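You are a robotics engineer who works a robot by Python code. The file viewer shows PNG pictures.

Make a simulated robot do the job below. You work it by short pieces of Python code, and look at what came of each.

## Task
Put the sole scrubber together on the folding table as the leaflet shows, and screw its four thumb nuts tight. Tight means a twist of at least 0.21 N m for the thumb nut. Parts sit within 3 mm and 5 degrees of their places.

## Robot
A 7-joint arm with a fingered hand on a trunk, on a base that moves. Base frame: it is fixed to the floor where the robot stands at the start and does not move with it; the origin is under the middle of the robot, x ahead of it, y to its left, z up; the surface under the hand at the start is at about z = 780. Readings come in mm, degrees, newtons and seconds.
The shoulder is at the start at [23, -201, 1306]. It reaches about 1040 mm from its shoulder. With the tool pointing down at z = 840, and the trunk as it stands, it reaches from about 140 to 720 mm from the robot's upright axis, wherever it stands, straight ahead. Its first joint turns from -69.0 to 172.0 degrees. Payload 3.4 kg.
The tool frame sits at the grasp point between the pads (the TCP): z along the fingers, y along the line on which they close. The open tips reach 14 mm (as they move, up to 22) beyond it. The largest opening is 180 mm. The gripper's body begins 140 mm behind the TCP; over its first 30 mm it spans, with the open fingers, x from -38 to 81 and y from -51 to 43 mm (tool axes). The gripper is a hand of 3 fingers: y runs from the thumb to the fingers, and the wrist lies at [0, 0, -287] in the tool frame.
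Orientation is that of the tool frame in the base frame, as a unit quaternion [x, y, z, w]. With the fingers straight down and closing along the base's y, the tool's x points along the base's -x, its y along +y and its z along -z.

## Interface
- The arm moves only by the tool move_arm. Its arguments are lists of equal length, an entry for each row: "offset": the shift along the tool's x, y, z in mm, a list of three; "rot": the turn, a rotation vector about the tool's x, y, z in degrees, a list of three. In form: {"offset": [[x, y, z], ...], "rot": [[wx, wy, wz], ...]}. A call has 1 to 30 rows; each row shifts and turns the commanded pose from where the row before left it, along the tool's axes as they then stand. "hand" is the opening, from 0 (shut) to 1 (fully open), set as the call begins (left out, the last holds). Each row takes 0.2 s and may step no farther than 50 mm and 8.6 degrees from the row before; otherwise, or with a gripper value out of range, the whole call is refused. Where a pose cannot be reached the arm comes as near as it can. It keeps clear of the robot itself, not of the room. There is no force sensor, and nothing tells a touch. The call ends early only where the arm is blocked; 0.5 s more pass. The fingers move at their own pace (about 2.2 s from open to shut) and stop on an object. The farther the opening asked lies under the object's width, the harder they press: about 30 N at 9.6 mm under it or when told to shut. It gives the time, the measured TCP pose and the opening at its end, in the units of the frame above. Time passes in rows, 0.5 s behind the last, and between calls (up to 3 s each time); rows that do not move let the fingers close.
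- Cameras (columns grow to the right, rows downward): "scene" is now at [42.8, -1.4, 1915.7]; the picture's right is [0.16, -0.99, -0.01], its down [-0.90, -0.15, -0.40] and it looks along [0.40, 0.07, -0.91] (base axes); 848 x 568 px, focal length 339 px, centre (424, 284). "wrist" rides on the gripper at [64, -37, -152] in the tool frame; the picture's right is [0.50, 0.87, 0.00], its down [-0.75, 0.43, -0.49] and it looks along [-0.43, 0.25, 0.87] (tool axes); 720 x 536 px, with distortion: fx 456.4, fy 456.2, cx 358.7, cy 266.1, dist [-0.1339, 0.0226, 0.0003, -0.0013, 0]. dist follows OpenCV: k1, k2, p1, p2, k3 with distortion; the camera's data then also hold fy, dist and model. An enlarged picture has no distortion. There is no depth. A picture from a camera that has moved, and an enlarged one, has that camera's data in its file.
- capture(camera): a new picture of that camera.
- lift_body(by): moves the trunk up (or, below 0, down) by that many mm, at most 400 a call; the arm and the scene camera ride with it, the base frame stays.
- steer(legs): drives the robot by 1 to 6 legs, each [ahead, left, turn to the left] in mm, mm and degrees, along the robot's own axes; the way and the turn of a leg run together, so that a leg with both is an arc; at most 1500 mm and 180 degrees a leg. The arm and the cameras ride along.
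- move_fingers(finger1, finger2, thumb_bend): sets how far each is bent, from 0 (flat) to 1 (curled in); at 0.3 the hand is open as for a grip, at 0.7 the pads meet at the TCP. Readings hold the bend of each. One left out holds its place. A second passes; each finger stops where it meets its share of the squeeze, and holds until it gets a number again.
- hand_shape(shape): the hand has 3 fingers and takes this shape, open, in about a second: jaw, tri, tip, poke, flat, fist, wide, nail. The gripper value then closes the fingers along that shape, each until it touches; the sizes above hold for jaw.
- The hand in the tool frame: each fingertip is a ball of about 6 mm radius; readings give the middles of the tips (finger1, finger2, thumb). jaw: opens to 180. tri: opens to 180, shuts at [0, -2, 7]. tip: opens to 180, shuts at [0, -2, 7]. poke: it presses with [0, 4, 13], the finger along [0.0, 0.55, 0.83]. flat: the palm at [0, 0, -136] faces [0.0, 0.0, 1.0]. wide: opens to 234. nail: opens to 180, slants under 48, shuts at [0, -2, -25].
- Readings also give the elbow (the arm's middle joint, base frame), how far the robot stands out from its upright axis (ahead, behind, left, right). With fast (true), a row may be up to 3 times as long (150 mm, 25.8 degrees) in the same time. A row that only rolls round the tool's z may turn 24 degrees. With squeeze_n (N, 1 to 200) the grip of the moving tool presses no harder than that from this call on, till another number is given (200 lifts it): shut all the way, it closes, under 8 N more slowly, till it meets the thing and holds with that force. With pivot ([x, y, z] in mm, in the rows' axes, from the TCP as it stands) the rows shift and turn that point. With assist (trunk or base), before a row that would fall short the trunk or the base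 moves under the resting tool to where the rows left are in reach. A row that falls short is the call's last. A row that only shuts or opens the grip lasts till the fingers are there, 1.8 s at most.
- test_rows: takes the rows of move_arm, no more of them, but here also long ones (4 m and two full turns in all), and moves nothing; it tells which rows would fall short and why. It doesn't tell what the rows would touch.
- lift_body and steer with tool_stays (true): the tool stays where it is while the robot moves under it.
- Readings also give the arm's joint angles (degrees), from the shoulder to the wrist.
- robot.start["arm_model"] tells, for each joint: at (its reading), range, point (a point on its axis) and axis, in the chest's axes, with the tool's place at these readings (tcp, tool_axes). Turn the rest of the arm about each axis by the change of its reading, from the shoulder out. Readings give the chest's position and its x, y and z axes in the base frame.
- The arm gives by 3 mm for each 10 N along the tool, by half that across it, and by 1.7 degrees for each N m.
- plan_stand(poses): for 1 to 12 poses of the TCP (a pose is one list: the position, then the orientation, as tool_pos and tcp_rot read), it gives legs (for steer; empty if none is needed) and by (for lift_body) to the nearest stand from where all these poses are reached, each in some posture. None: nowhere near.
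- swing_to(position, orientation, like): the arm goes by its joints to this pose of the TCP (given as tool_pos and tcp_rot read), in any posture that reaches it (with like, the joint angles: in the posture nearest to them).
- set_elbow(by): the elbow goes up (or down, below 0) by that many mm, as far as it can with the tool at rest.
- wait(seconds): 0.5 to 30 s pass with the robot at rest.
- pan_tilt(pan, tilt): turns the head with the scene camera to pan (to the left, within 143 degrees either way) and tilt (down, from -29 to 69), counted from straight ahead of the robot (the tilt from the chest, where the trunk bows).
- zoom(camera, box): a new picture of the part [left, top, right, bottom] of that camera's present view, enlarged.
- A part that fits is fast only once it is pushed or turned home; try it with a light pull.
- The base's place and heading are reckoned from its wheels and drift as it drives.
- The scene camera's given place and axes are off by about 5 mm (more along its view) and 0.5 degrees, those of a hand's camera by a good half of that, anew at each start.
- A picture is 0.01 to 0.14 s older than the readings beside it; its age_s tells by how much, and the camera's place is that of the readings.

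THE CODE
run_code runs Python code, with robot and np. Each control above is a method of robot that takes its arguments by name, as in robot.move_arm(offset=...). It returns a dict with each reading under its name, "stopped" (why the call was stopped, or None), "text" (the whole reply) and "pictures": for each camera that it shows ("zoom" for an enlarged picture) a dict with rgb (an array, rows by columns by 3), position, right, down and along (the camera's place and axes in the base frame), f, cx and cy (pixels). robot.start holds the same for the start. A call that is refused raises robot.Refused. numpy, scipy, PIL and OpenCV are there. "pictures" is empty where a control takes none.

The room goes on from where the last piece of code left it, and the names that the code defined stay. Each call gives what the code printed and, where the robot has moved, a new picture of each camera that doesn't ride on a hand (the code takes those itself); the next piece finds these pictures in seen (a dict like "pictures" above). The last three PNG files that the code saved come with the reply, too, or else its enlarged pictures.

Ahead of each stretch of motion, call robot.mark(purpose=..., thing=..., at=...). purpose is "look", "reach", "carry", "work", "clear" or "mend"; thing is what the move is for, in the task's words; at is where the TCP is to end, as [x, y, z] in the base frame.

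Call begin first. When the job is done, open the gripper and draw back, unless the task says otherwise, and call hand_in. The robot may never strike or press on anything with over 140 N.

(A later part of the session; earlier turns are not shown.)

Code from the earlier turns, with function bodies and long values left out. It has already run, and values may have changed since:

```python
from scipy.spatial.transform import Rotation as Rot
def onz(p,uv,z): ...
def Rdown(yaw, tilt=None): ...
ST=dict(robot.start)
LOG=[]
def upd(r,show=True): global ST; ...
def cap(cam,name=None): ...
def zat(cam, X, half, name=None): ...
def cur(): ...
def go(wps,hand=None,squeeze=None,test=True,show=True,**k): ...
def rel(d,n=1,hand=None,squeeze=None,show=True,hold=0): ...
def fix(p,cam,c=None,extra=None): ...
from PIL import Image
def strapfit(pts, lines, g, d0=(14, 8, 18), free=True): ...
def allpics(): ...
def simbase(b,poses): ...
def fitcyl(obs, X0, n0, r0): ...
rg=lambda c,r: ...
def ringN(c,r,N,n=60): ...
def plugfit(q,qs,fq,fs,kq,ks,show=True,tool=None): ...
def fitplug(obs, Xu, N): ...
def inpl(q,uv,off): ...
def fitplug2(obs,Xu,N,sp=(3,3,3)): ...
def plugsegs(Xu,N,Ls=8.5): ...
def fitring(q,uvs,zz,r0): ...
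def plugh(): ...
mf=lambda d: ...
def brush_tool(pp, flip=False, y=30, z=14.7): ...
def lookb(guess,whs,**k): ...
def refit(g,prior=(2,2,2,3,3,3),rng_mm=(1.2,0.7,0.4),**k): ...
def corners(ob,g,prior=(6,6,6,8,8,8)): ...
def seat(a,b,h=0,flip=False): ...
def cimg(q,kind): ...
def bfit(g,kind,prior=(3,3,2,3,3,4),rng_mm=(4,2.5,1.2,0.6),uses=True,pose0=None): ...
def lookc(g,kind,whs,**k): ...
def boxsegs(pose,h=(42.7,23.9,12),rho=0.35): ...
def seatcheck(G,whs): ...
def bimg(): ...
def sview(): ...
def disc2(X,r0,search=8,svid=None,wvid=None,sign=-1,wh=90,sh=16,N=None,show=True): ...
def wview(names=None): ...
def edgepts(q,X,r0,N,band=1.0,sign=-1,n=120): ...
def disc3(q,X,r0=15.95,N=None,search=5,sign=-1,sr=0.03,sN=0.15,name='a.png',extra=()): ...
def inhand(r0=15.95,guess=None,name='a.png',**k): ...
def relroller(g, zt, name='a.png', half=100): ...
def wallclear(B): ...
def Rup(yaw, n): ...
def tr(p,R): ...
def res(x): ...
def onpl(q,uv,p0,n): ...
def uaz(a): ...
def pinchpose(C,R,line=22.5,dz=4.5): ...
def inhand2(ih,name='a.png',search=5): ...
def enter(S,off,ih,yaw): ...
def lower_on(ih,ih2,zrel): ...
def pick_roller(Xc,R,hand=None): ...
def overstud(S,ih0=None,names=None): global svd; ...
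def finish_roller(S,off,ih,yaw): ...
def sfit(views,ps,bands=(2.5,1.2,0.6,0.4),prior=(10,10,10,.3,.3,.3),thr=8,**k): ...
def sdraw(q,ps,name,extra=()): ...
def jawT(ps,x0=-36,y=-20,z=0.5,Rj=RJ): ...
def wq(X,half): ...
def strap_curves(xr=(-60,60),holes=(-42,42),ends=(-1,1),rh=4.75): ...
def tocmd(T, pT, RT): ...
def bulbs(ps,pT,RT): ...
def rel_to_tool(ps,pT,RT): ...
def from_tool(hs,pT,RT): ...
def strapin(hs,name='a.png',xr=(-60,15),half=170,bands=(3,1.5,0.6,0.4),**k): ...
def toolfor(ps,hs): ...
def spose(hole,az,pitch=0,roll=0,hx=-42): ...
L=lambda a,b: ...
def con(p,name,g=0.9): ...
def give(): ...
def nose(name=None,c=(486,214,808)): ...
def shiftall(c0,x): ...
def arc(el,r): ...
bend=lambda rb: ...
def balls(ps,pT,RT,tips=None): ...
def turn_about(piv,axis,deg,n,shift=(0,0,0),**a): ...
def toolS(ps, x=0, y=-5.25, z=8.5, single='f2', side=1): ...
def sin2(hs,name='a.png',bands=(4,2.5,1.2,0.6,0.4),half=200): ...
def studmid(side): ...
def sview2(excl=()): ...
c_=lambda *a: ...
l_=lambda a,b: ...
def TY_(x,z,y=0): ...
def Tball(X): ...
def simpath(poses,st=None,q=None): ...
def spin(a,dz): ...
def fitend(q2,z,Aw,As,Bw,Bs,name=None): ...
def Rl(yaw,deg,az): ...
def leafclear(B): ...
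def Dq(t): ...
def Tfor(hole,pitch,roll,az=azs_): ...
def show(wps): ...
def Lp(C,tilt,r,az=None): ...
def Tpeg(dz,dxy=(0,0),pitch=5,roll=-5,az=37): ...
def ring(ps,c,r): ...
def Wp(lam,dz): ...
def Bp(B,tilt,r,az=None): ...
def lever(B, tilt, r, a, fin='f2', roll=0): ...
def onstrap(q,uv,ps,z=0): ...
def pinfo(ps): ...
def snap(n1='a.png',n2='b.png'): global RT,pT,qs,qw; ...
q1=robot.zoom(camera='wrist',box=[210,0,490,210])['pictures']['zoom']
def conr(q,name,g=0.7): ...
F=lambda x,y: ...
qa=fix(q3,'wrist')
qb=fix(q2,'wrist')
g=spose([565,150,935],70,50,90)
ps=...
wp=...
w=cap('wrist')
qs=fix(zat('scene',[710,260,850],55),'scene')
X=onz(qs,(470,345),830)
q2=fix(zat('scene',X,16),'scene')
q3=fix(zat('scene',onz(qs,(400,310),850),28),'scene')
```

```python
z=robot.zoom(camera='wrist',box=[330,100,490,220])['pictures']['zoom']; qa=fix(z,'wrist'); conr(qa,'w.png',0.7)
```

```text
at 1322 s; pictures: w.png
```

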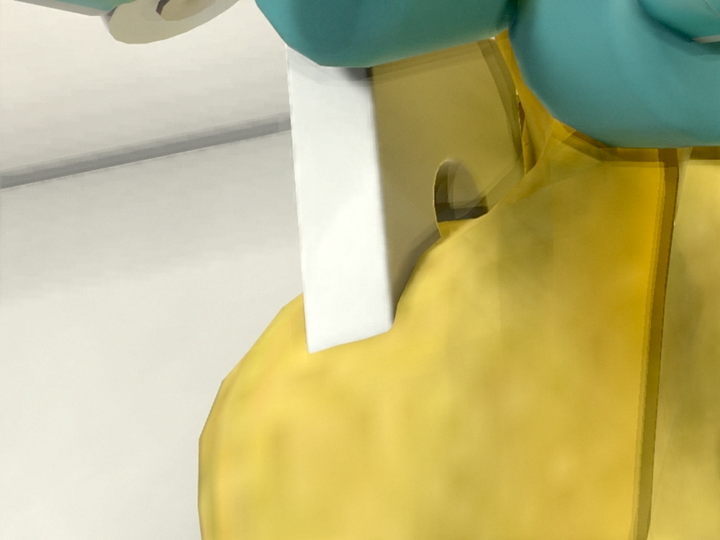

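```python
g=spose([700,285,880],250,40,-90)
best=None
for roll in (-90,-60):
  ps=strapfit([(qa,c_(-42,0,0),F(461,205),6),(q2,c_(-60,14,-8),(107,118),3),(q2,c_(-60,14,0),(123,87),3)],
  [(qa,l_((-60,-14,0),(60,-14,0)),F(372,70),1.5),(qa,l_((-60,-14,0),(60,-14,0)),F(392,325),1.5),(qa,l_((-60,-14,-8),(60,-14,-8)),F(288,60),1.5),(qa,l_((-60,-14,-8),(60,-14,-8)),F(308,350),1.5),
   (q2,l_((-60,-14,-8),(60,-14,-8)),(257,193),3),(q2,l_((-60,-14,0),(60,-14,0)),(270,160),3),(q2,l_((-60,-14,-8),(60,-14,-8)),(403,297),3),(q2,l_((-60,-14,0),(60,-14,0)),(419,263),3),(q2,l_((-60,-14,-8),(60,-14,-8)),(446,322),3),(q2,l_((-60,-14,0),(60,-14,0)),(467,297),3)],spose([700,285,880],250,40,roll),free=False)
pinfo(ps); print(ps[1].as_matrix().round(2)); sdraw(q2,ps,'b.png'); sdraw(qa,ps,'a.png'); Image.open('a.png').rotate(180).save('a.png')
```

```text
res [ 1.   1.1  0.4  0.6  0.2  1.2 -1.1 -0.7  1.4  1.2  0.6  0.1  1.1 -0.4 -0.3 -0.4  0.   0.   0. ] d [14.  8. 18.]
res [ 1.   1.1  0.4  0.6  0.2  1.2 -1.1 -0.7  1.4  1.2  0.6  0.1  1.1 -0.4 -0.3 -0.4  0.   0.   0. ] d [14.  8. 18.]
[691.89 256.68 855.16] [-98.62  43.35 -75.98]
f1 strap frame [-69.4  -8.6  15.7] z 911.6
f2 strap frame [-148.2   15.4   18.1] z 949.2
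th strap frame [-59.1  -4.3  18.5] z 902.0
hole [696.47 286.88 883.99] near [698.43 299.82 896.35] far [685.36 213.55 813.97]
{(1, 1): [193.0, -142.0, -115.0], (2, 0): [135.0, -71.0, -59.0], (1, 0): [138.0, -92.0, -132.0]}
[[-0.11  0.34  0.93]
 [-0.72  0.62 -0.31]
 [-0.69 -0.71  0.18]]
at 1322 s; pictures: b.png, a.png
```

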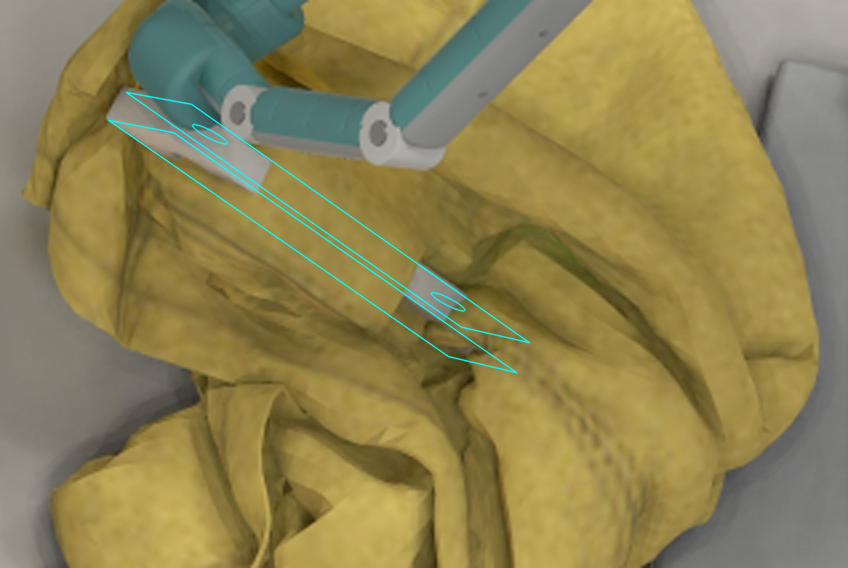

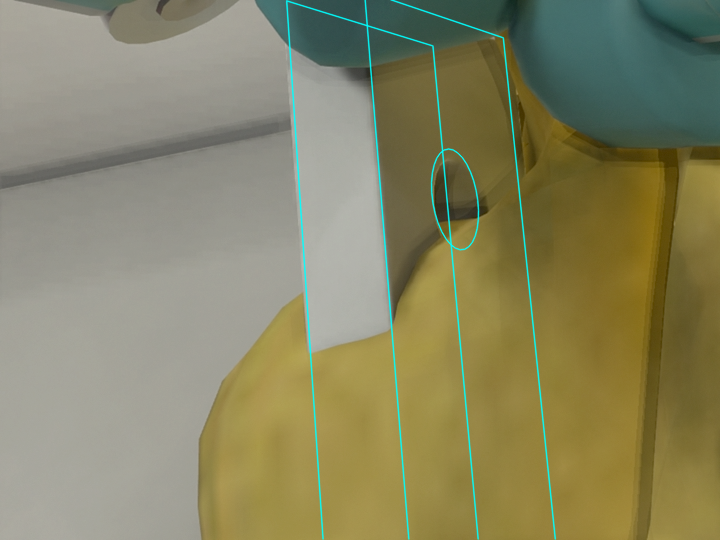

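```python
robot.mark(purpose='mend',thing='pull the yellow shirt off the second strap',at=[700,205,900])
r=upd(robot.move_fingers(finger2=0.76))
qa=robot.zoom(camera='wrist',box=[290,120,490,270])['pictures']['zoom']; conr(qa,'w.png',0.7)
```

```text
t 1323.1 stop None pos [712.3, 289.1, 907.8] yaw/tilt (50.02, [33.63, 6.06, 0.0]) gap 0.0 bend [0.73, 0.68, 0.71] 
  tips [[-4.6, 5.4, 0.7], [-10.7, 3.5, 6.1], [-0.2, -3.1, 5.5]] 
  q [59.5, 19.7, -86.1, 56.8, -75.7, 56.0, 63.4] elb [493.0, -103.3, 1251.2] base [148.8, 194.5, -0.1] chest [150.6, 189.6, 1434.6]
at 1323 s; pictures: scene, w.png
```

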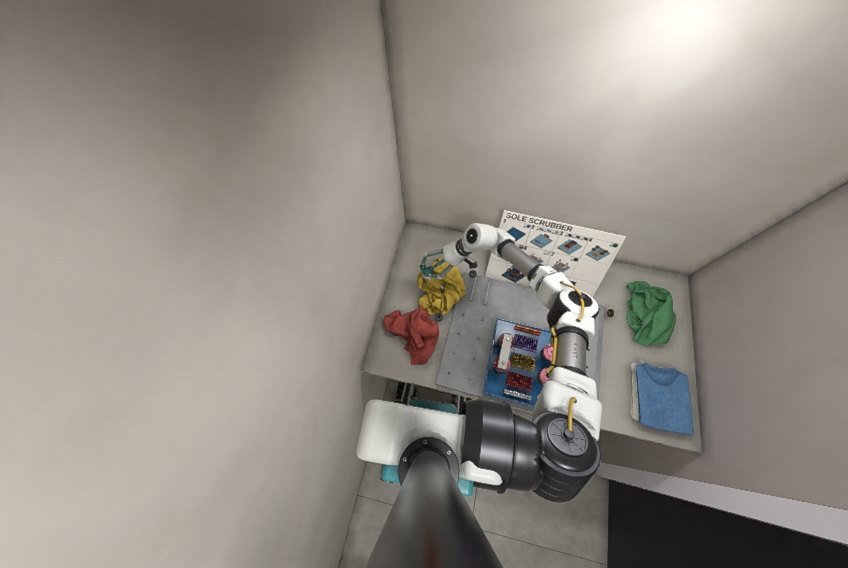

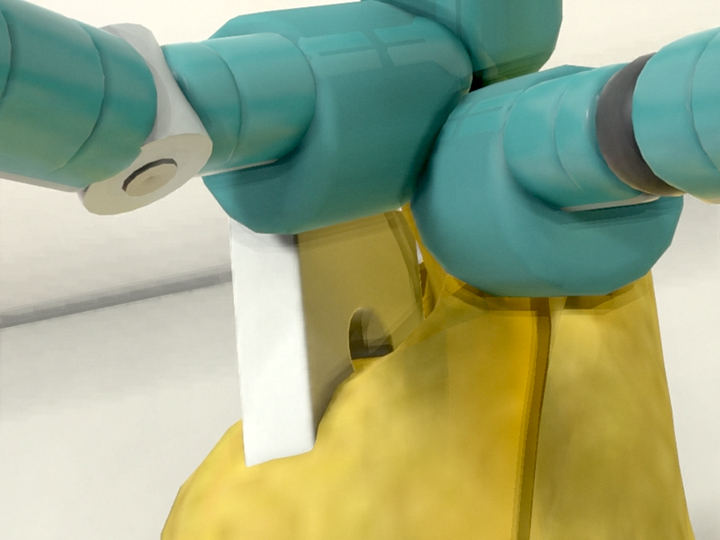

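```python
wp=[((706,245,925),Rl(50,18,280)),((700,205,925),Rdown(50)),((697,185,905),Rdown(50))]
go(wp,v=14,w=4,blend=10); print(give())
w=cap('wrist'); conr(w,'w.png',0.8)
qs=fix(zat('scene',[690,200,860],35),'scene'); con(qs,'b.png',0.8)
```

```text
t 1326.6 stop None pos [698.1, 184.2, 904.2] yaw/tilt (50.05, [0.06, 0.15, 0.0]) gap 0.0 bend [0.73, 0.69, 0.71] 
  tips [[-4.6, 5.4, 0.7], [-9.9, 2.3, 6.2], [-0.8, -4.3, 5.7]] 
  q [74.7, 18.6, -103.2, 69.0, -97.9, 68.2, 94.0] elb [529.1, -99.3, 1329.2] base [148.8, 194.5, -0.1] chest [150.7, 189.9, 1434.6]
  cmd [697. 185. 905.] (50.0, [0.0, 0.0, 0.0]) meas-cmd [ 1.1 -0.8 -0.8] [0.06 0.15 0.05]
[ 1.1 -0.8 -0.8]
at 1327 s; pictures: scene, w.png, b.png
```

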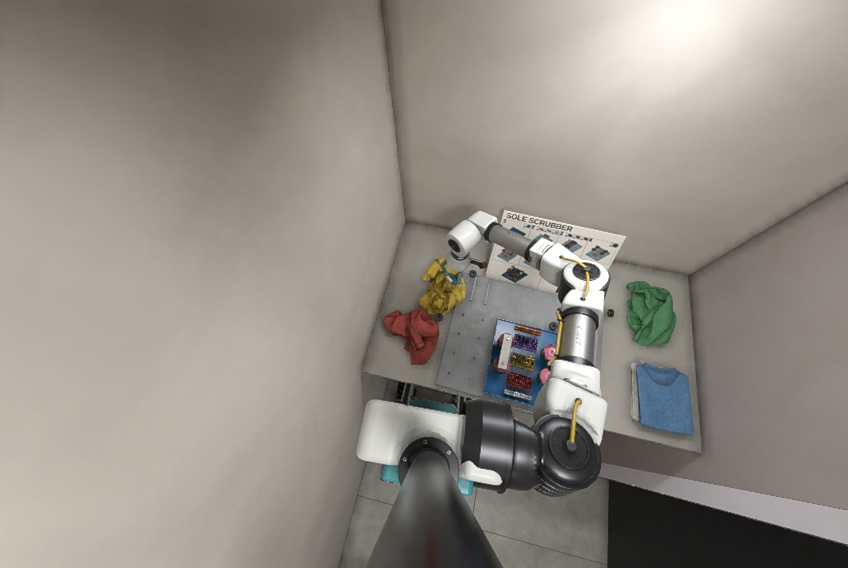

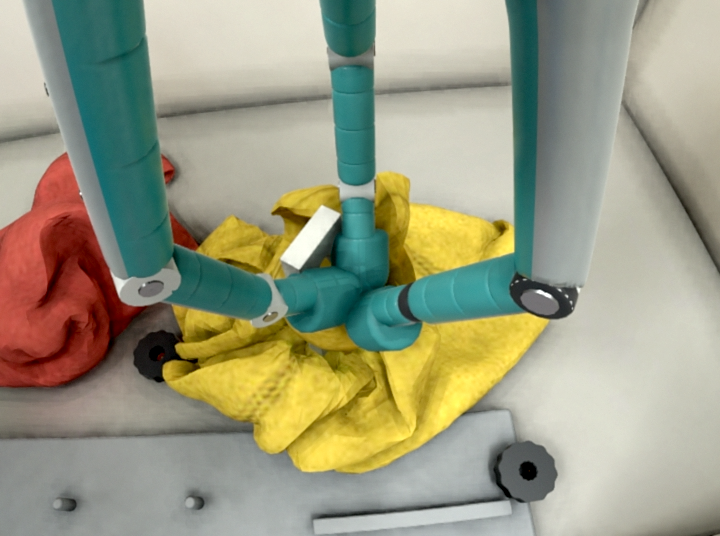

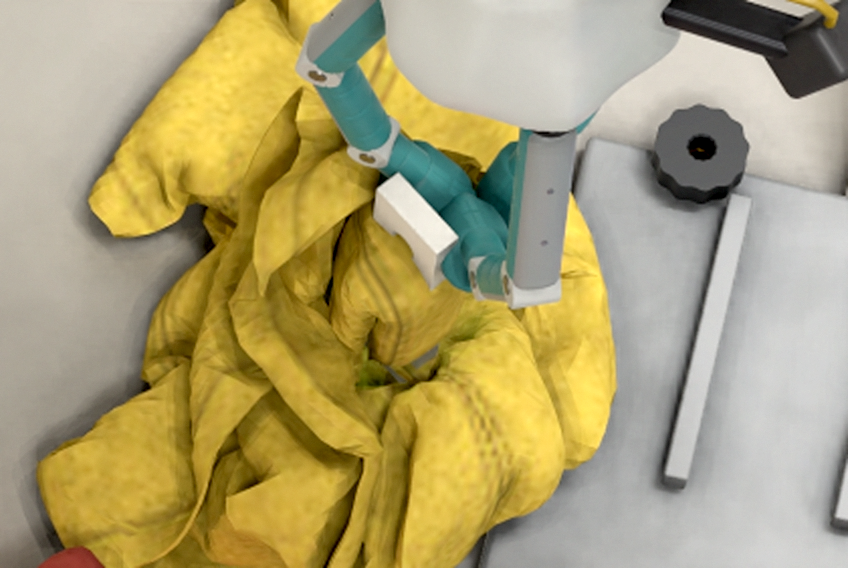

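```python
qa=fix(robot.zoom(camera='wrist',box=[350,240,470,330])['pictures']['zoom'],'wrist'); conr(qa,'a.png',0.9)
q2=fix(zat('scene',[685,205,860],16),'scene'); con(q2,'b.png',0.7)
```

```text
at 1327 s; pictures: a.png, b.png
```

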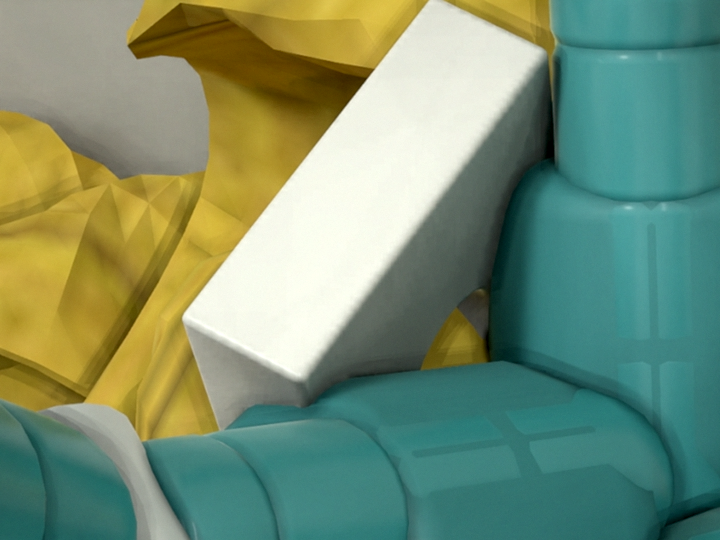

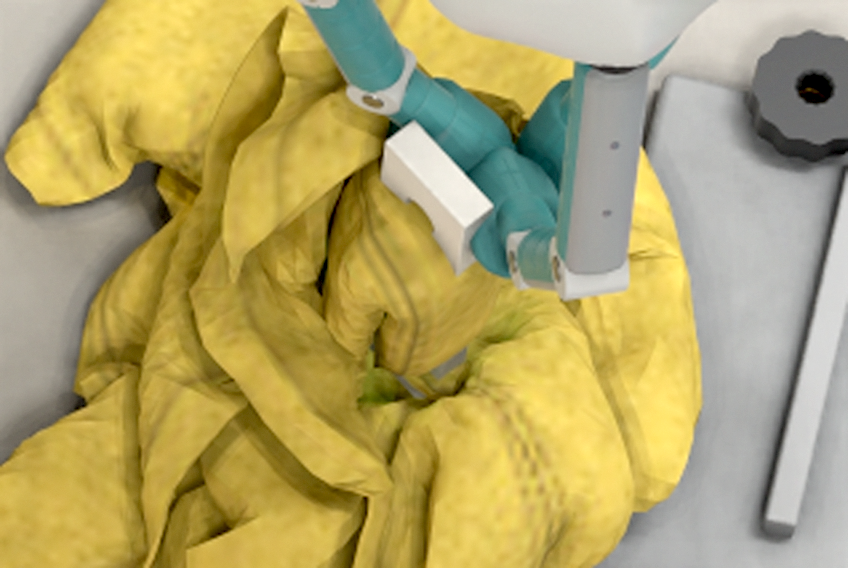

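```python
R0=Rot.from_matrix(np.stack([[0,0,-1.],uaz(50),np.cross([0,0,-1.],uaz(50))],1)); print(R0.as_matrix().round(2))
g=(np.array([683,200,855.]),R0)
ps=strapfit([(qa,c_(-60,-14,0),F(303,381),2),(qa,c_(-60,-14,-8),F(183,318),2),(qa,c_(-60,14,0),F(548,51),2),(q2,c_(-60,14,0),(412,120),3),(q2,c_(-60,14,-8),(384,141),3),(q2,c_(-60,-14,-8),(466,229),3),(q2,c_(-60,-14,0),(492,208),3)],
 [(qa,l_((-60,-14,-8),(60,-14,-8)),F(219,428),2),(qa,l_((-60,-14,-8),(-60,14,-8)),F(431,0),2),(q2,l_((-60,-14,-8),(60,-14,-8)),(459,274),3),(q2,l_((-60,14,-8),(60,14,-8)),(381,176),3),(q2,l_((-60,-14,-8),(60,-14,-8)),(440,377),6)],g,free=False)
pinfo(ps); print(ps[1].as_matrix().round(2)); sdraw(q2,ps,'b.png')
```

```text
[[ 0.    0.64  0.77]
 [ 0.    0.77 -0.64]
 [-1.    0.    0.  ]]
res [ 2.   0.4 -1.9 -1.7  0.5  1.5 -0.7 -0.5 -0.1 -0.7 -0.1 -1.6 -0.  -1.5 -0.9 -2.6 -0.4 -0.6  0.2  0.   0.   0. ] d [14.  8. 18.]
[688.56 203.16 862.34] [ 170.98   89.03 -148.73]
f1 strap frame [-41.3  -4.1  13.5] z 903.5
f2 strap frame [-35.9   1.3  16.6] z 898.0
th strap frame [-36.4  -7.8  23.3] z 898.5
hole [689.26 203.04 904.33] near [689.57 203.   922.33] far [687.55 203.32 802.35]
{(1, 1): [63.0, -217.0, -42.0], (2, 0): [62.0, -111.0, -23.0], (1, 0): [63.0, -154.0, -85.0]}
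[[-0.02  0.65  0.76]
 [ 0.    0.76 -0.65]
 [-1.   -0.01 -0.01]]
at 1327 s; pictures: b.png
```

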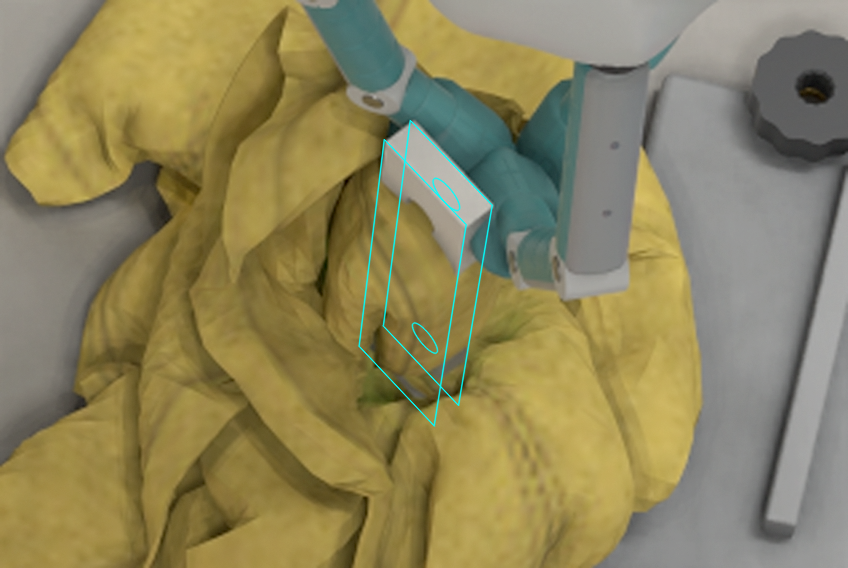

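```python
robot.mark(purpose='mend',thing='pull the yellow shirt off the second strap',at=[697,185,845])
for dz,n in ((-24,4),(-12,3),(-8,2)):
    rel([0,0,dz],n,show=False); print(cur()[0],give(),ST['fingertips'])
    if give()[2]>9: break
qa=fix(robot.zoom(camera='wrist',box=[270,190,570,415])['pictures']['zoom'],'wrist'); conr(qa,'a.png',0.8)
q2=fix(zat('scene',[685,205,850],20),'scene'); con(q2,'b.png',0.7)
```

```text
[697. 185. 881.] [0.2 0.  0. ] [[-4.6, 5.4, 0.7], [-9.9, 2.3, 6.2], [-0.8, -4.3, 5.7]]
[697. 185. 869.] [0.6 0.1 0.7] [[-4.6, 4.1, 0.2], [-10.5, 0.3, 5.1], [0.2, -5.8, 7.4]]
[697. 185. 861.] [0.4 1.4 3.8] [[-4.9, 3.0, 0.0], [-10.3, 0.2, 4.6], [0.2, -5.8, 7.4]]
at 1331 s; pictures: scene, a.png, b.png
```

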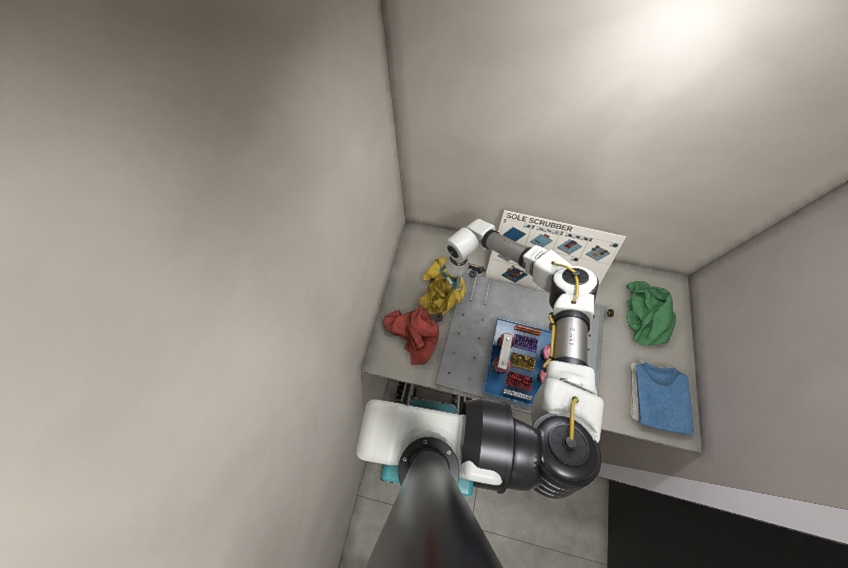

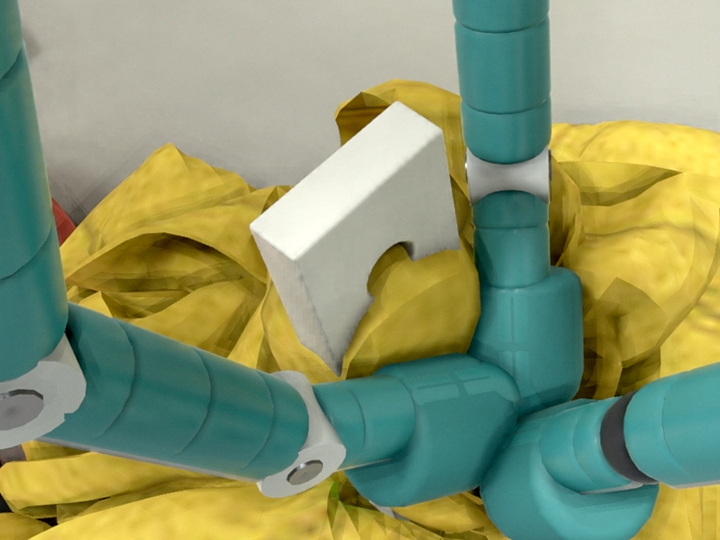

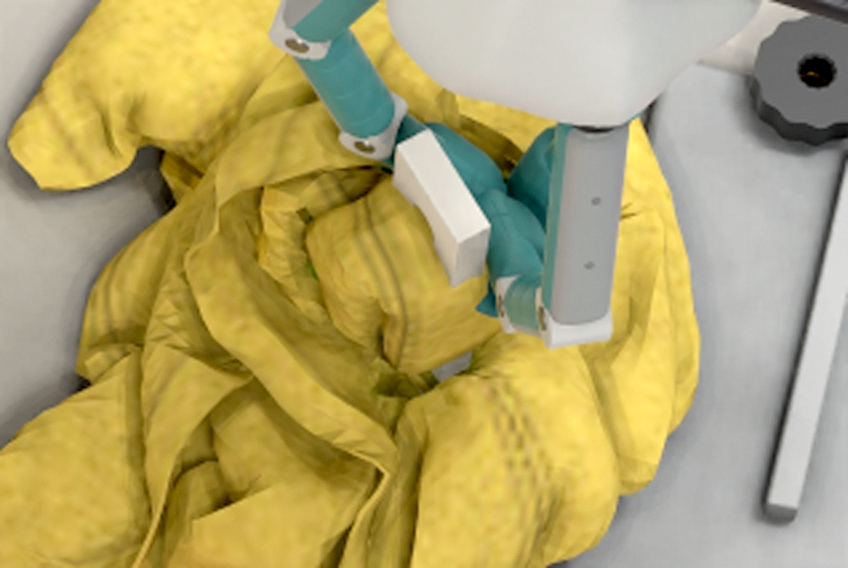

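```python
ims=[]
for k in range(5):
    rel([0,0,-5],2,show=False); gv=give(); print(cur()[0],gv,ST['bend'],ST['fingertips'])
    z=robot.zoom(camera='wrist',box=[250,200,590,455])['pictures']['zoom']; ims.append(z['rgb'][::-1,::-1][::2,::2])
    if gv[2]>15: break
while len(ims)<6: ims.append(ims[0]*0)
Image.fromarray(np.vstack([np.hstack(ims[:3]),np.hstack(ims[3:6])])).save('w.png')
qa=fix(z,'wrist'); conr(qa,'a.png',0.8)
q2=fix(zat('scene',[685,205,850],20),'scene'); con(q2,'b.png',0.7)
```

```text
[697. 185. 856.] [1.6 0.4 5.4] [0.73, 0.7, 0.7] [[-4.6, 3.1, -1.0], [-11.1, -1.6, 4.2], [-0.6, -5.9, 7.0]]
[697. 185. 851.] [-0.8  1.  -0.8] [0.73, 0.7, 0.7] [[-5.1, 3.7, -0.8], [-11.1, -1.6, 4.2], [-0.6, -5.9, 7.0]]
[697. 185. 846.] [1.2 0.2 1.3] [0.73, 0.7, 0.7] [[-5.1, 3.7, -0.8], [-11.1, -1.6, 4.2], [-0.6, -5.9, 7.0]]
[697. 185. 841.] [ 0.3 -0.9 -1.1] [0.73, 0.7, 0.7] [[-5.1, 3.7, -0.8], [-11.1, -1.6, 4.2], [-0.6, -5.9, 7.0]]
[697. 185. 836.] [-0.6 -0.3  0.2] [0.73, 0.7, 0.7] [[-5.1, 3.7, -0.8], [-11.1, -1.6, 4.2], [-0.6, -5.9, 7.0]]
at 1335 s; pictures: scene, w.png, a.png, b.png
```

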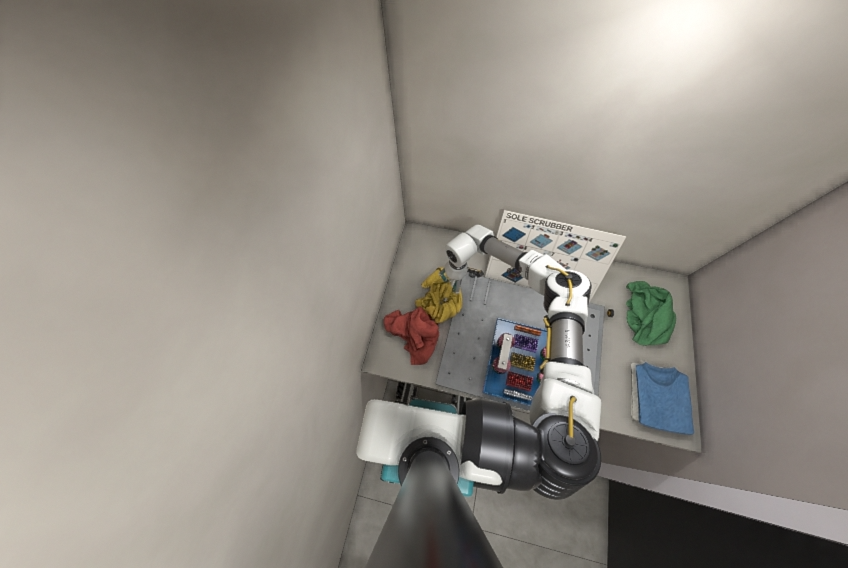

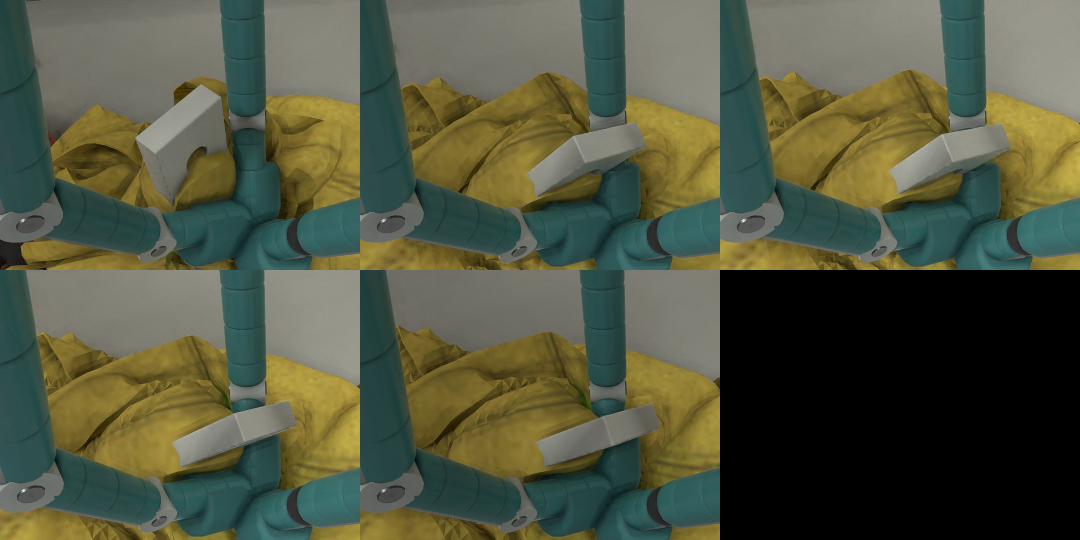

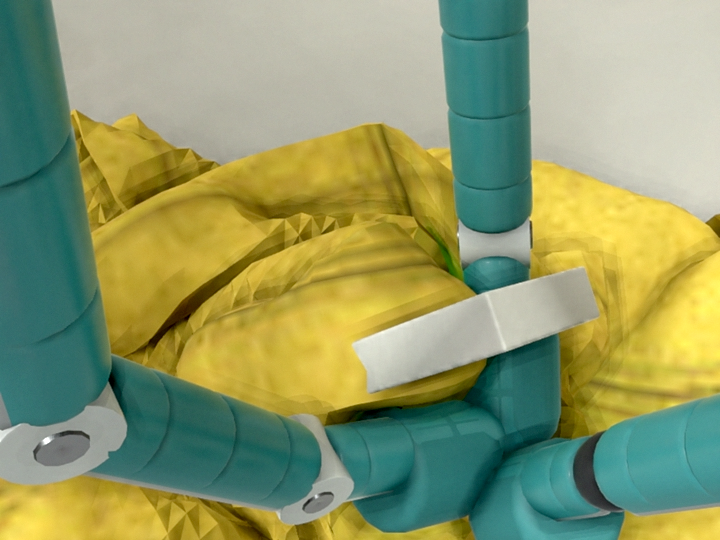

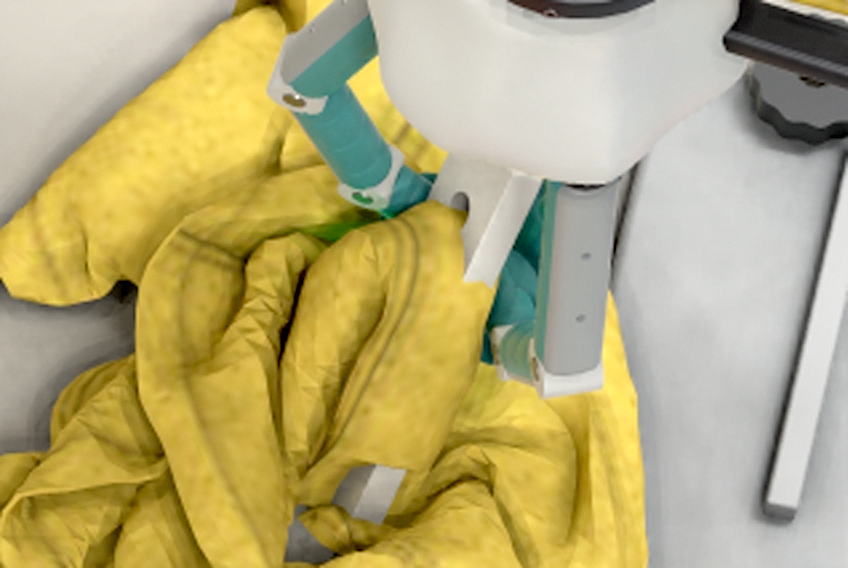

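```python
X=onz(q2,(330,520),805); print(X)
q3=fix(zat('scene',X,11),'scene'); con(q3,'a.png',0.6)
q4=fix(zat('scene',X+[30,0,0],35),'scene'); con(q4,'b.png',0.7)
w=cap('wrist'); conr(w,'w.png',0.7)
```

```text
[638.27 219.13 805.  ]
at 1335 s; pictures: a.png, b.png, w.png
```

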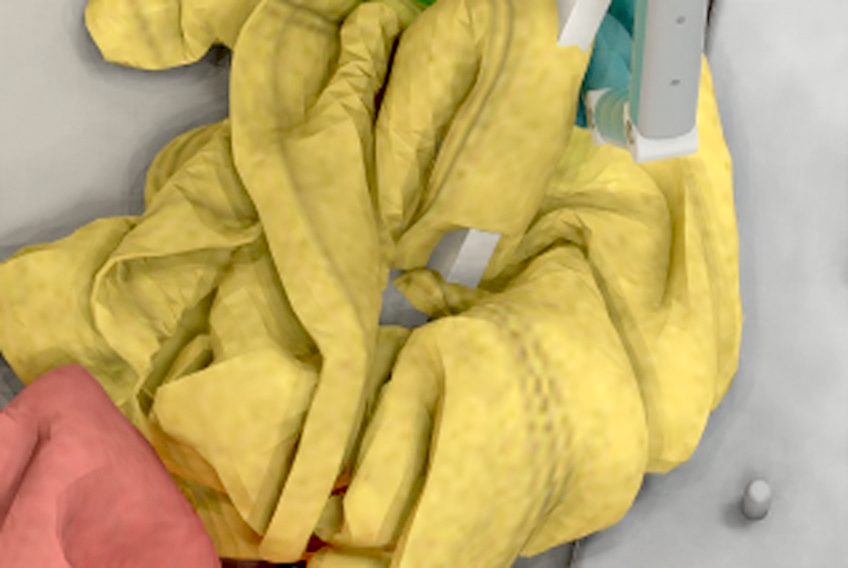

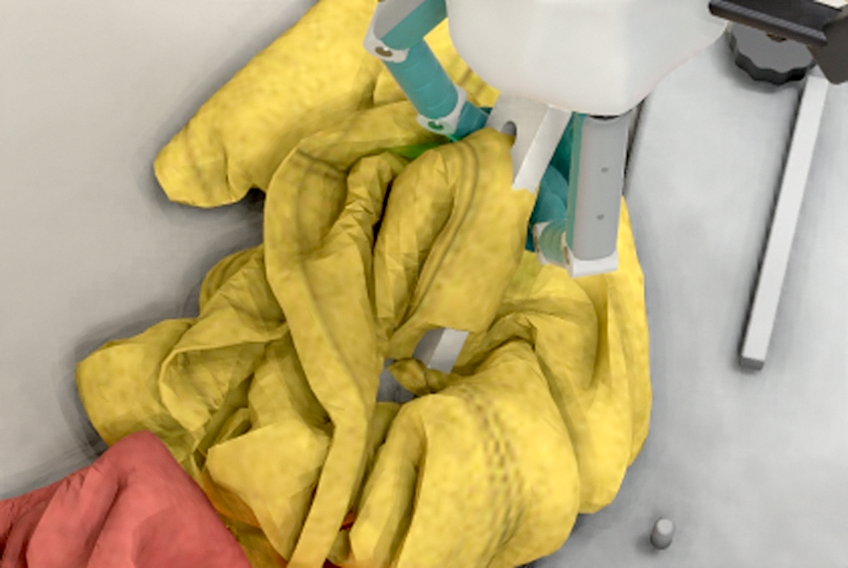

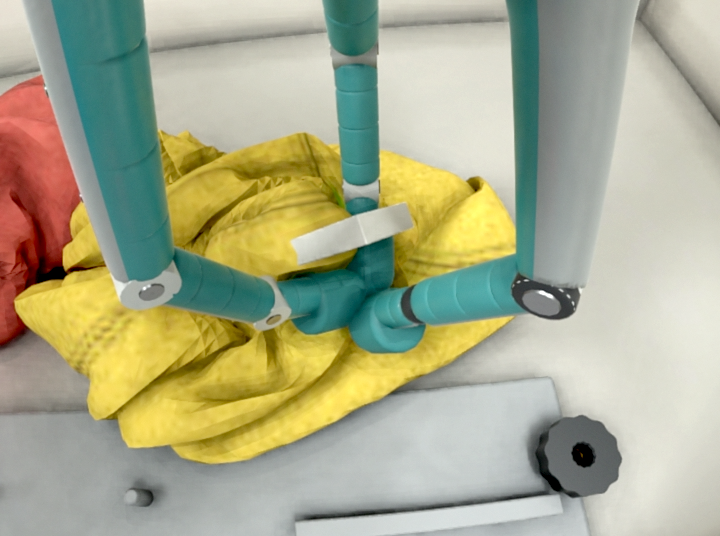

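```python
for i,s_ in enumerate(LOG):
    d=np.array(s_['tool_pos'])-s_['cmd'][0] if 'cmd' in s_ else np.zeros(3)
    if 1150<s_['time']<1258:
        R_=Rot.from_quat(s_['tcp_rot']); zz=R_.apply([0,0,-1.]); T=np.array(s_['tool_pos'])+R_.apply(s_['fingertips'])
        print(i,int(s_['time']),*np.round(s_['tool_pos']).astype(int),'tilt',int(np.degrees(np.arccos(min(1,zz[2])))),'az',int(np.degrees(np.arctan2(zz[1],zz[0]))),s_['bend'],*d.round(0).astype(int),'| tipz',T[:,2].round(0))
```

```text
488 1151 609 141 833 tilt 8 az 53 [0.62, 0.62, 0.63] -1 1 0 | tipz [827. 822. 827.]
489 1152 608 141 833 tilt 8 az 52 [0.7, 0.7, 0.69] 0 0 0 | tipz [829. 825. 826.]
490 1155 614 148 831 tilt 32 az 52 [0.7, 0.7, 0.69] -1 0 0 | tipz [828. 822. 827.]
491 1156 621 156 832 tilt 51 az 52 [0.7, 0.7, 0.7] 1 1 -2 | tipz [831. 824. 830.]
492 1157 620 154 831 tilt 51 az 52 [0.7, 0.7, 0.7] 0 0 0 | tipz [830. 823. 829.]
493 1158 622 155 828 tilt 51 az 52 [0.71, 0.71, 0.7] 1 1 1 | tipz [827. 822. 827.]
494 1159 622 157 826 tilt 51 az 53 [0.71, 0.71, 0.69] 2 2 2 | tipz [826. 822. 826.]
495 1160 622 156 829 tilt 51 az 53 [0.71, 0.71, 0.69] 2 1 -1 | tipz [829. 823. 827.]
496 1161 623 154 830 tilt 51 az 52 [0.64, 0.71, 0.63] 0 0 0 | tipz [833. 824. 834.]
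497 1164 606 138 852 tilt 11 az -126 [0.64, 0.68, 0.63] -1 0 0 | tipz [841. 847. 843.]
498 1165 606 138 851 tilt 11 az -125 [0.58, 0.64, 0.58] 0 0 0 | tipz [841. 848. 841.]
499 1167 609 129 826 tilt 17 az -87 [0.58, 0.64, 0.58] 0 0 -1 | tipz [821. 825. 811.]
500 1168 610 128 823 tilt 19 az -83 [0.58, 0.64, 0.58] 0 0 -1 | tipz [818. 821. 806.]
501 1169 609 128 822 tilt 19 az -84 [0.62, 0.64, 0.66] 0 0 0 | tipz [815. 820. 808.]
502 1171 609 128 821 tilt 19 az -83 [0.61, 0.52, 0.65] 0 0 0 | tipz [815. 826. 809.]
503 1174 609 128 821 tilt 19 az -83 [0.61, 0.4, 0.67] 0 0 0 | tipz [814. 832. 809.]
504 1176 615 138 904 tilt 28 az -96 [0.61, 0.4, 0.67] -2 0 0 | tipz [896. 927. 892.]
505 1179 605 141 822 tilt 18 az -124 [0.6, 0.4, 0.67] 0 0 -1 | tipz [809. 836. 813.]
506 1183 605 126 821 tilt 18 az -123 [0.6, 0.4, 0.67] 0 -1 0 | tipz [808. 836. 812.]
507 1186 603 126 810 tilt 17 az -123 [0.62, 0.4, 0.66] -2 -1 1 | tipz [800. 825. 799.]
508 1188 603 129 812 tilt 18 az -124 [0.61, 0.4, 0.59] 0 0 0 | tipz [800. 828. 800.]
509 1191 611 154 859 tilt 15 az -117 [0.58, 0.58, 0.58] 0 0 -1 | tipz [845. 856. 857.]
510 1194 608 149 819 tilt 9 az -119 [0.59, 0.58, 0.58] 0 -1 3 | tipz [809. 814. 816.]
511 1196 610 150 822 tilt 9 az -118 [0.58, 0.71, 0.69] 0 0 0 | tipz [809. 819. 816.]
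512 1199 608 144 829 tilt 26 az -117 [0.59, 0.71, 0.7] 1 -1 1 | tipz [808. 825. 825.]
513 1202 608 147 832 tilt 26 az -118 [0.53, 0.71, 0.7] 0 0 0 | tipz [808. 828. 828.]
514 1203 609 148 834 tilt 26 az -118 [0.52, 0.71, 0.7] 0 -2 4 | tipz [809. 830. 830.]
515 1205 609 151 836 tilt 26 az -118 [0.51, 0.71, 0.7] -2 -4 2 | tipz [808. 831. 831.]
516 1206 612 156 836 tilt 25 az -117 [0.52, 0.72, 0.7] -1 -3 0 | tipz [808. 830. 830.]
517 1212 608 146 848 tilt 44 az -117 [0.51, 0.72, 0.71] 0 -3 1 | tipz [809. 841. 844.]
518 1215 608 145 847 tilt 44 az -118 [0.5, 0.72, 0.71] 0 0 0 | tipz [809. 841. 844.]
519 1216 610 147 851 tilt 43 az -118 [0.49, 0.73, 0.71] 0 -5 1 | tipz [809. 845. 847.]
520 1218 611 150 854 tilt 43 az -118 [0.47, 0.74, 0.71] -1 -5 0 | tipz [808. 846. 851.]
521 1222 612 155 854 tilt 44 az -117 [0.49, 0.74, 0.71] 0 0 0 | tipz [810. 846. 852.]
522 1224 611 156 855 tilt 45 az -117 [0.45, 0.78, 0.74] 0 0 0 | tipz [807. 853. 851.]
523 1226 609 147 861 tilt 55 az -117 [0.47, 0.78, 0.74] 1 -1 0 | tipz [808. 856. 858.]
524 1228 602 140 867 tilt 30 az -110 [0.44, 0.78, 0.74] 0 0 -1 | tipz [829. 869. 863.]
525 1229 602 140 867 tilt 30 az -110 [0.62, 0.62, 0.62] 0 0 0 | tipz [847. 866. 867.]
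526 1231 601 141 866 tilt 30 az -110 [0.62, 0.62, 0.62] 0 0 0 | tipz [846. 865. 866.]
527 1233 599 141 851 tilt 12 az -89 [0.62, 0.62, 0.62] -1 0 -1 | tipz [838. 846. 847.]
528 1235 597 141 821 tilt 14 az -91 [0.63, 0.62, 0.62] -1 0 3 | tipz [808. 816. 817.]
529 1236 598 143 820 tilt 14 az -92 [0.62, 0.7, 0.7] 0 0 0 | tipz [808. 815. 815.]
530 1241 599 127 832 tilt 57 az -92 [0.62, 0.7, 0.7] 1 0 0 | tipz [809. 831. 832.]
531 1243 599 126 834 tilt 57 az -92 [0.59, 0.7, 0.7] 0 0 0 | tipz [806. 832. 833.]
532 1245 599 127 838 tilt 59 az -92 [0.59, 0.7, 0.7] 1 -3 -2 | tipz [807. 836. 837.]
533 1250 600 126 836 tilt 59 az -92 [0.59, 0.7, 0.7] 0 0 0 | tipz [805. 835. 836.]
534 1255 611 152 892 tilt 66 az -91 [0.57, 0.7, 0.7] 1 0 -2 | tipz [856. 892. 892.]
535 1256 611 152 892 tilt 66 az -91 [0.47, 0.7, 0.7] 0 0 0 | tipz [836. 892. 892.]
536 1257 611 152 892 tilt 66 az -91 [0.4, 0.7, 0.7] 0 0 0 | tipz [822. 892. 892.]
at 1335 s; pictures: none, as the robot has not moved
```

```python
qa=fix(robot.zoom(camera='wrist',box=[250,200,590,455])['pictures']['zoom'],'wrist')
ex=np.array([-0.62,0.22,-0.75]); ey=np.array([0.3,0.95,0.0]); ey-=ex*(ex@ey); ey/=np.linalg.norm(ey); R0=Rot.from_matrix(np.stack([ex,ey,np.cross(ex,ey)],1)); print(R0.as_matrix().round(2))
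g=(np.array([672,205,840.]),R0)
ps=strapfit([(qa,c_(-60,-14,0),F(504,351),2),(qa,c_(-60,-14,-8),F(488,294),2),(qa,c_(-60,14,0),F(599,316),2),(qa,c_(-60,14,-8),F(585,267),2),(q4,c_(-42,0,-8),(510,129),4)],
 [(qa,l_((-60,-14,-8),(60,-14,-8)),F(353,343),2),(qa,l_((-60,-14,0),(60,-14,0)),F(369,393),2),(q4,l_((-60,-14,-8),(60,-14,-8)),(513,187),2),(q4,l_((-60,-14,0),(60,-14,0)),(534,192),2),(q4,l_((-60,-14,0),(60,-14,0)),(565,108),2),(q4,l_((-60,-14,-8),(60,-14,-8)),(549,108),2),(q3,l_((-60,-14,-8),(60,-14,-8)),(470,231),3),(q3,l_((-60,-14,0),(60,-14,0)),(501,235),3),(q3,l_((-60,-14,-8),(60,-14,-8)),(446,278),3),(q3,l_((-60,-14,0),(60,-14,0)),(476,287),3)],g,free=False)
pinfo(ps); print(ps[1].as_matrix().round(2)); sdraw(q3,ps,'a.png'); sdraw(q4,ps,'b.png')
print([ (ps[0]+ps[1].apply([60,y_,z_])).round(0) for y_ in (-14,14) for z_ in (0,-8)])
```

```text
[[-0.62  0.32  0.72]
 [ 0.22  0.95 -0.23]
 [-0.75  0.02 -0.66]]
res [-0.3  1.6  0.2 -0.6 -0.2  0.7 -0.1 -1.1 -1.4  3.6  0.7 -1.3 -0.1 -0.3  3.5  0.3  0.3 -0.5  1.  -0.4  0.   0.   0. ] d [14.  8. 18.]
[667.07 204.8  832.8 ] [ 159.67   39.69 -133.52]
f1 strap frame [-27.9  11.   14.1] z 837.0
f2 strap frame [-30.1  19.7  17. ] z 832.0
th strap frame [-28.6  13.7  26.9] z 829.2
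hole [697.38 193.57 859.62] near [710.37 188.76 871.12] far [623.78 220.84 794.49]
{(1, 1): [92.0, -153.0, 108.0], (2, 0): [50.0, -64.0, 65.0], (1, 0): [107.0, -111.0, 46.0]}
[[-0.72  0.67  0.16]
 [ 0.27  0.48 -0.83]
 [-0.64 -0.56 -0.53]]
[array([614., 214., 802.]), array([613., 221., 807.]), array([633., 228., 787.]), array([632., 234., 791.])]
at 1335 s; pictures: a.png, b.png
```

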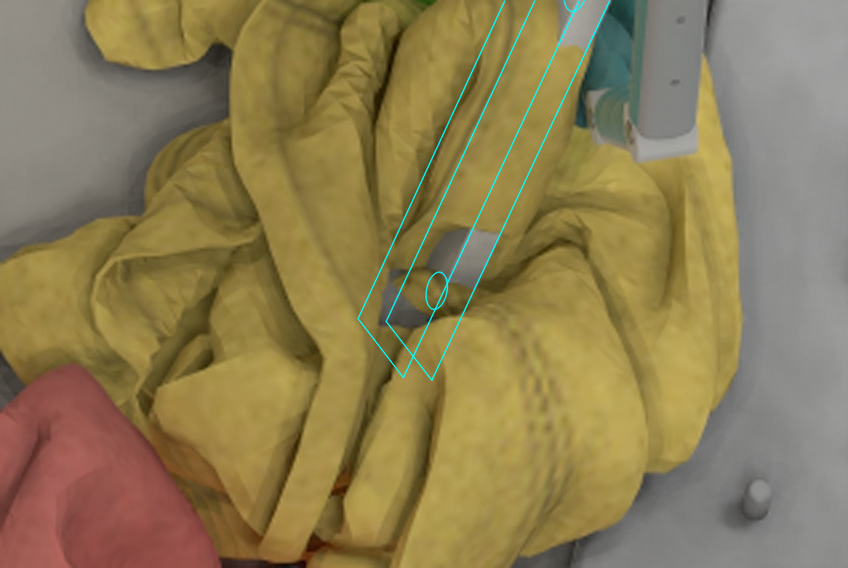

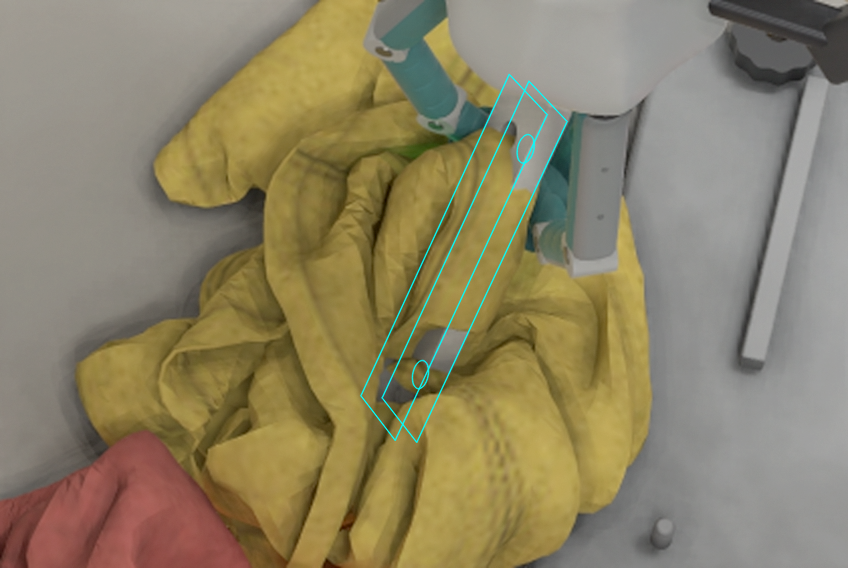

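```python
robot.mark(purpose='mend',thing='pull the yellow shirt off the second strap',at=[560,88,935])
wp=[((690,188,875),Rdown(50)),((660,195,930),Rdown(50)),((625,165,975),Rdown(50)),((590,122,955),Rdown(50)),((560,88,938),Rdown(50))]
go(wp,v=16,w=4,blend=12)
qa=fix(robot.zoom(camera='wrist',box=[200,100,600,400])['pictures']['zoom'],'wrist'); conr(qa,'a.png',0.8)
q2=fix(zat('scene',[565,110,860],30),'scene'); con(q2,'b.png',0.7)
```

```text
t 1339.3 stop None pos [559.6, 86.4, 937.4] yaw/tilt (49.9, [0.1, 0.05, 0.0]) gap 0.0 bend [0.73, 0.7, 0.7] 
  tips [[-5.1, 3.7, -0.8], [-11.1, -1.6, 4.2], [-0.6, -5.9, 7.0]] 
  q [79.1, 39.5, -108.6, 104.7, -105.7, 68.0, 110.1] elb [479.9, -225.1, 1369.2] base [148.8, 194.5, -0.1] chest [150.5, 187.9, 1436.7]
  cmd [560.  88. 938.] (50.0, [0.0, 0.0, 0.0]) meas-cmd [-0.4 -1.6 -0.6] [ 0.1   0.05 -0.1 ]
at 1340 s; pictures: scene, a.png, b.png
```

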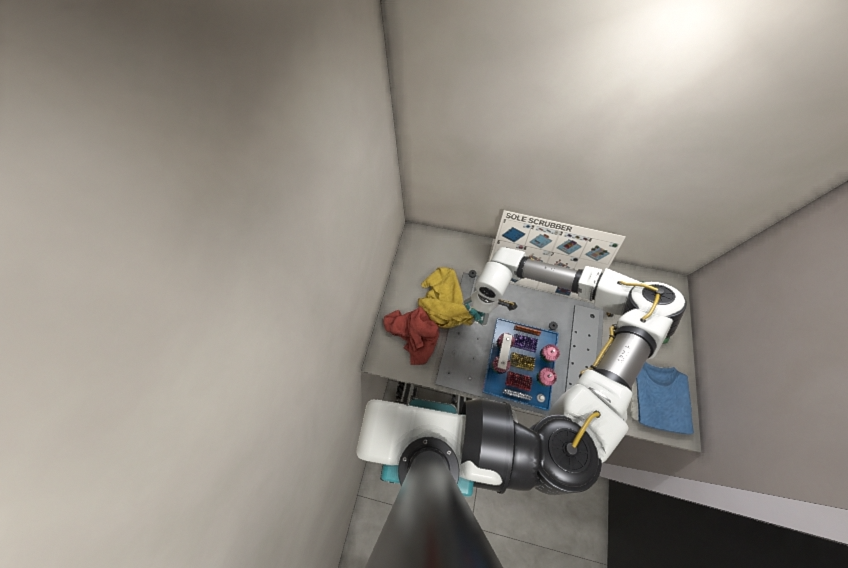

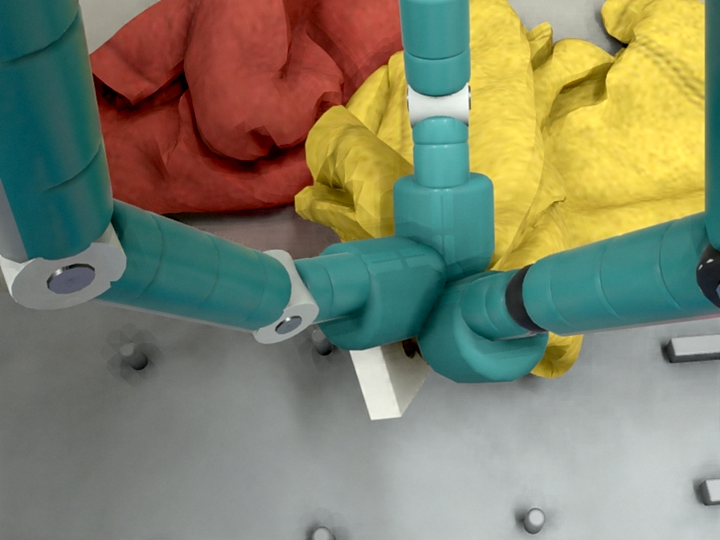

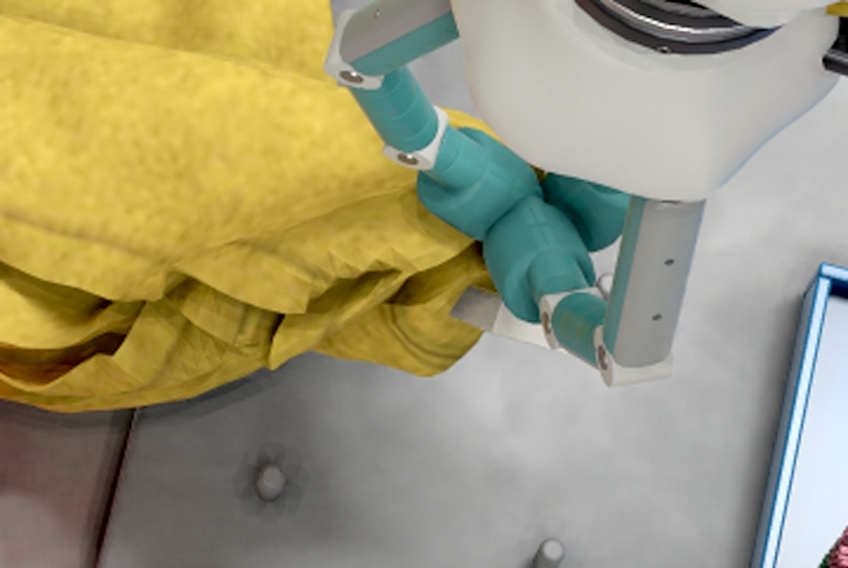

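```python
qa=fix(robot.zoom(camera='wrist',box=[330,130,450,220])['pictures']['zoom'],'wrist'); conr(qa,'a.png',0.8)
q2=fix(zat('scene',[555,85,910],13),'scene'); con(q2,'b.png',0.7)
```

```text
at 1340 s; pictures: a.png, b.png
```

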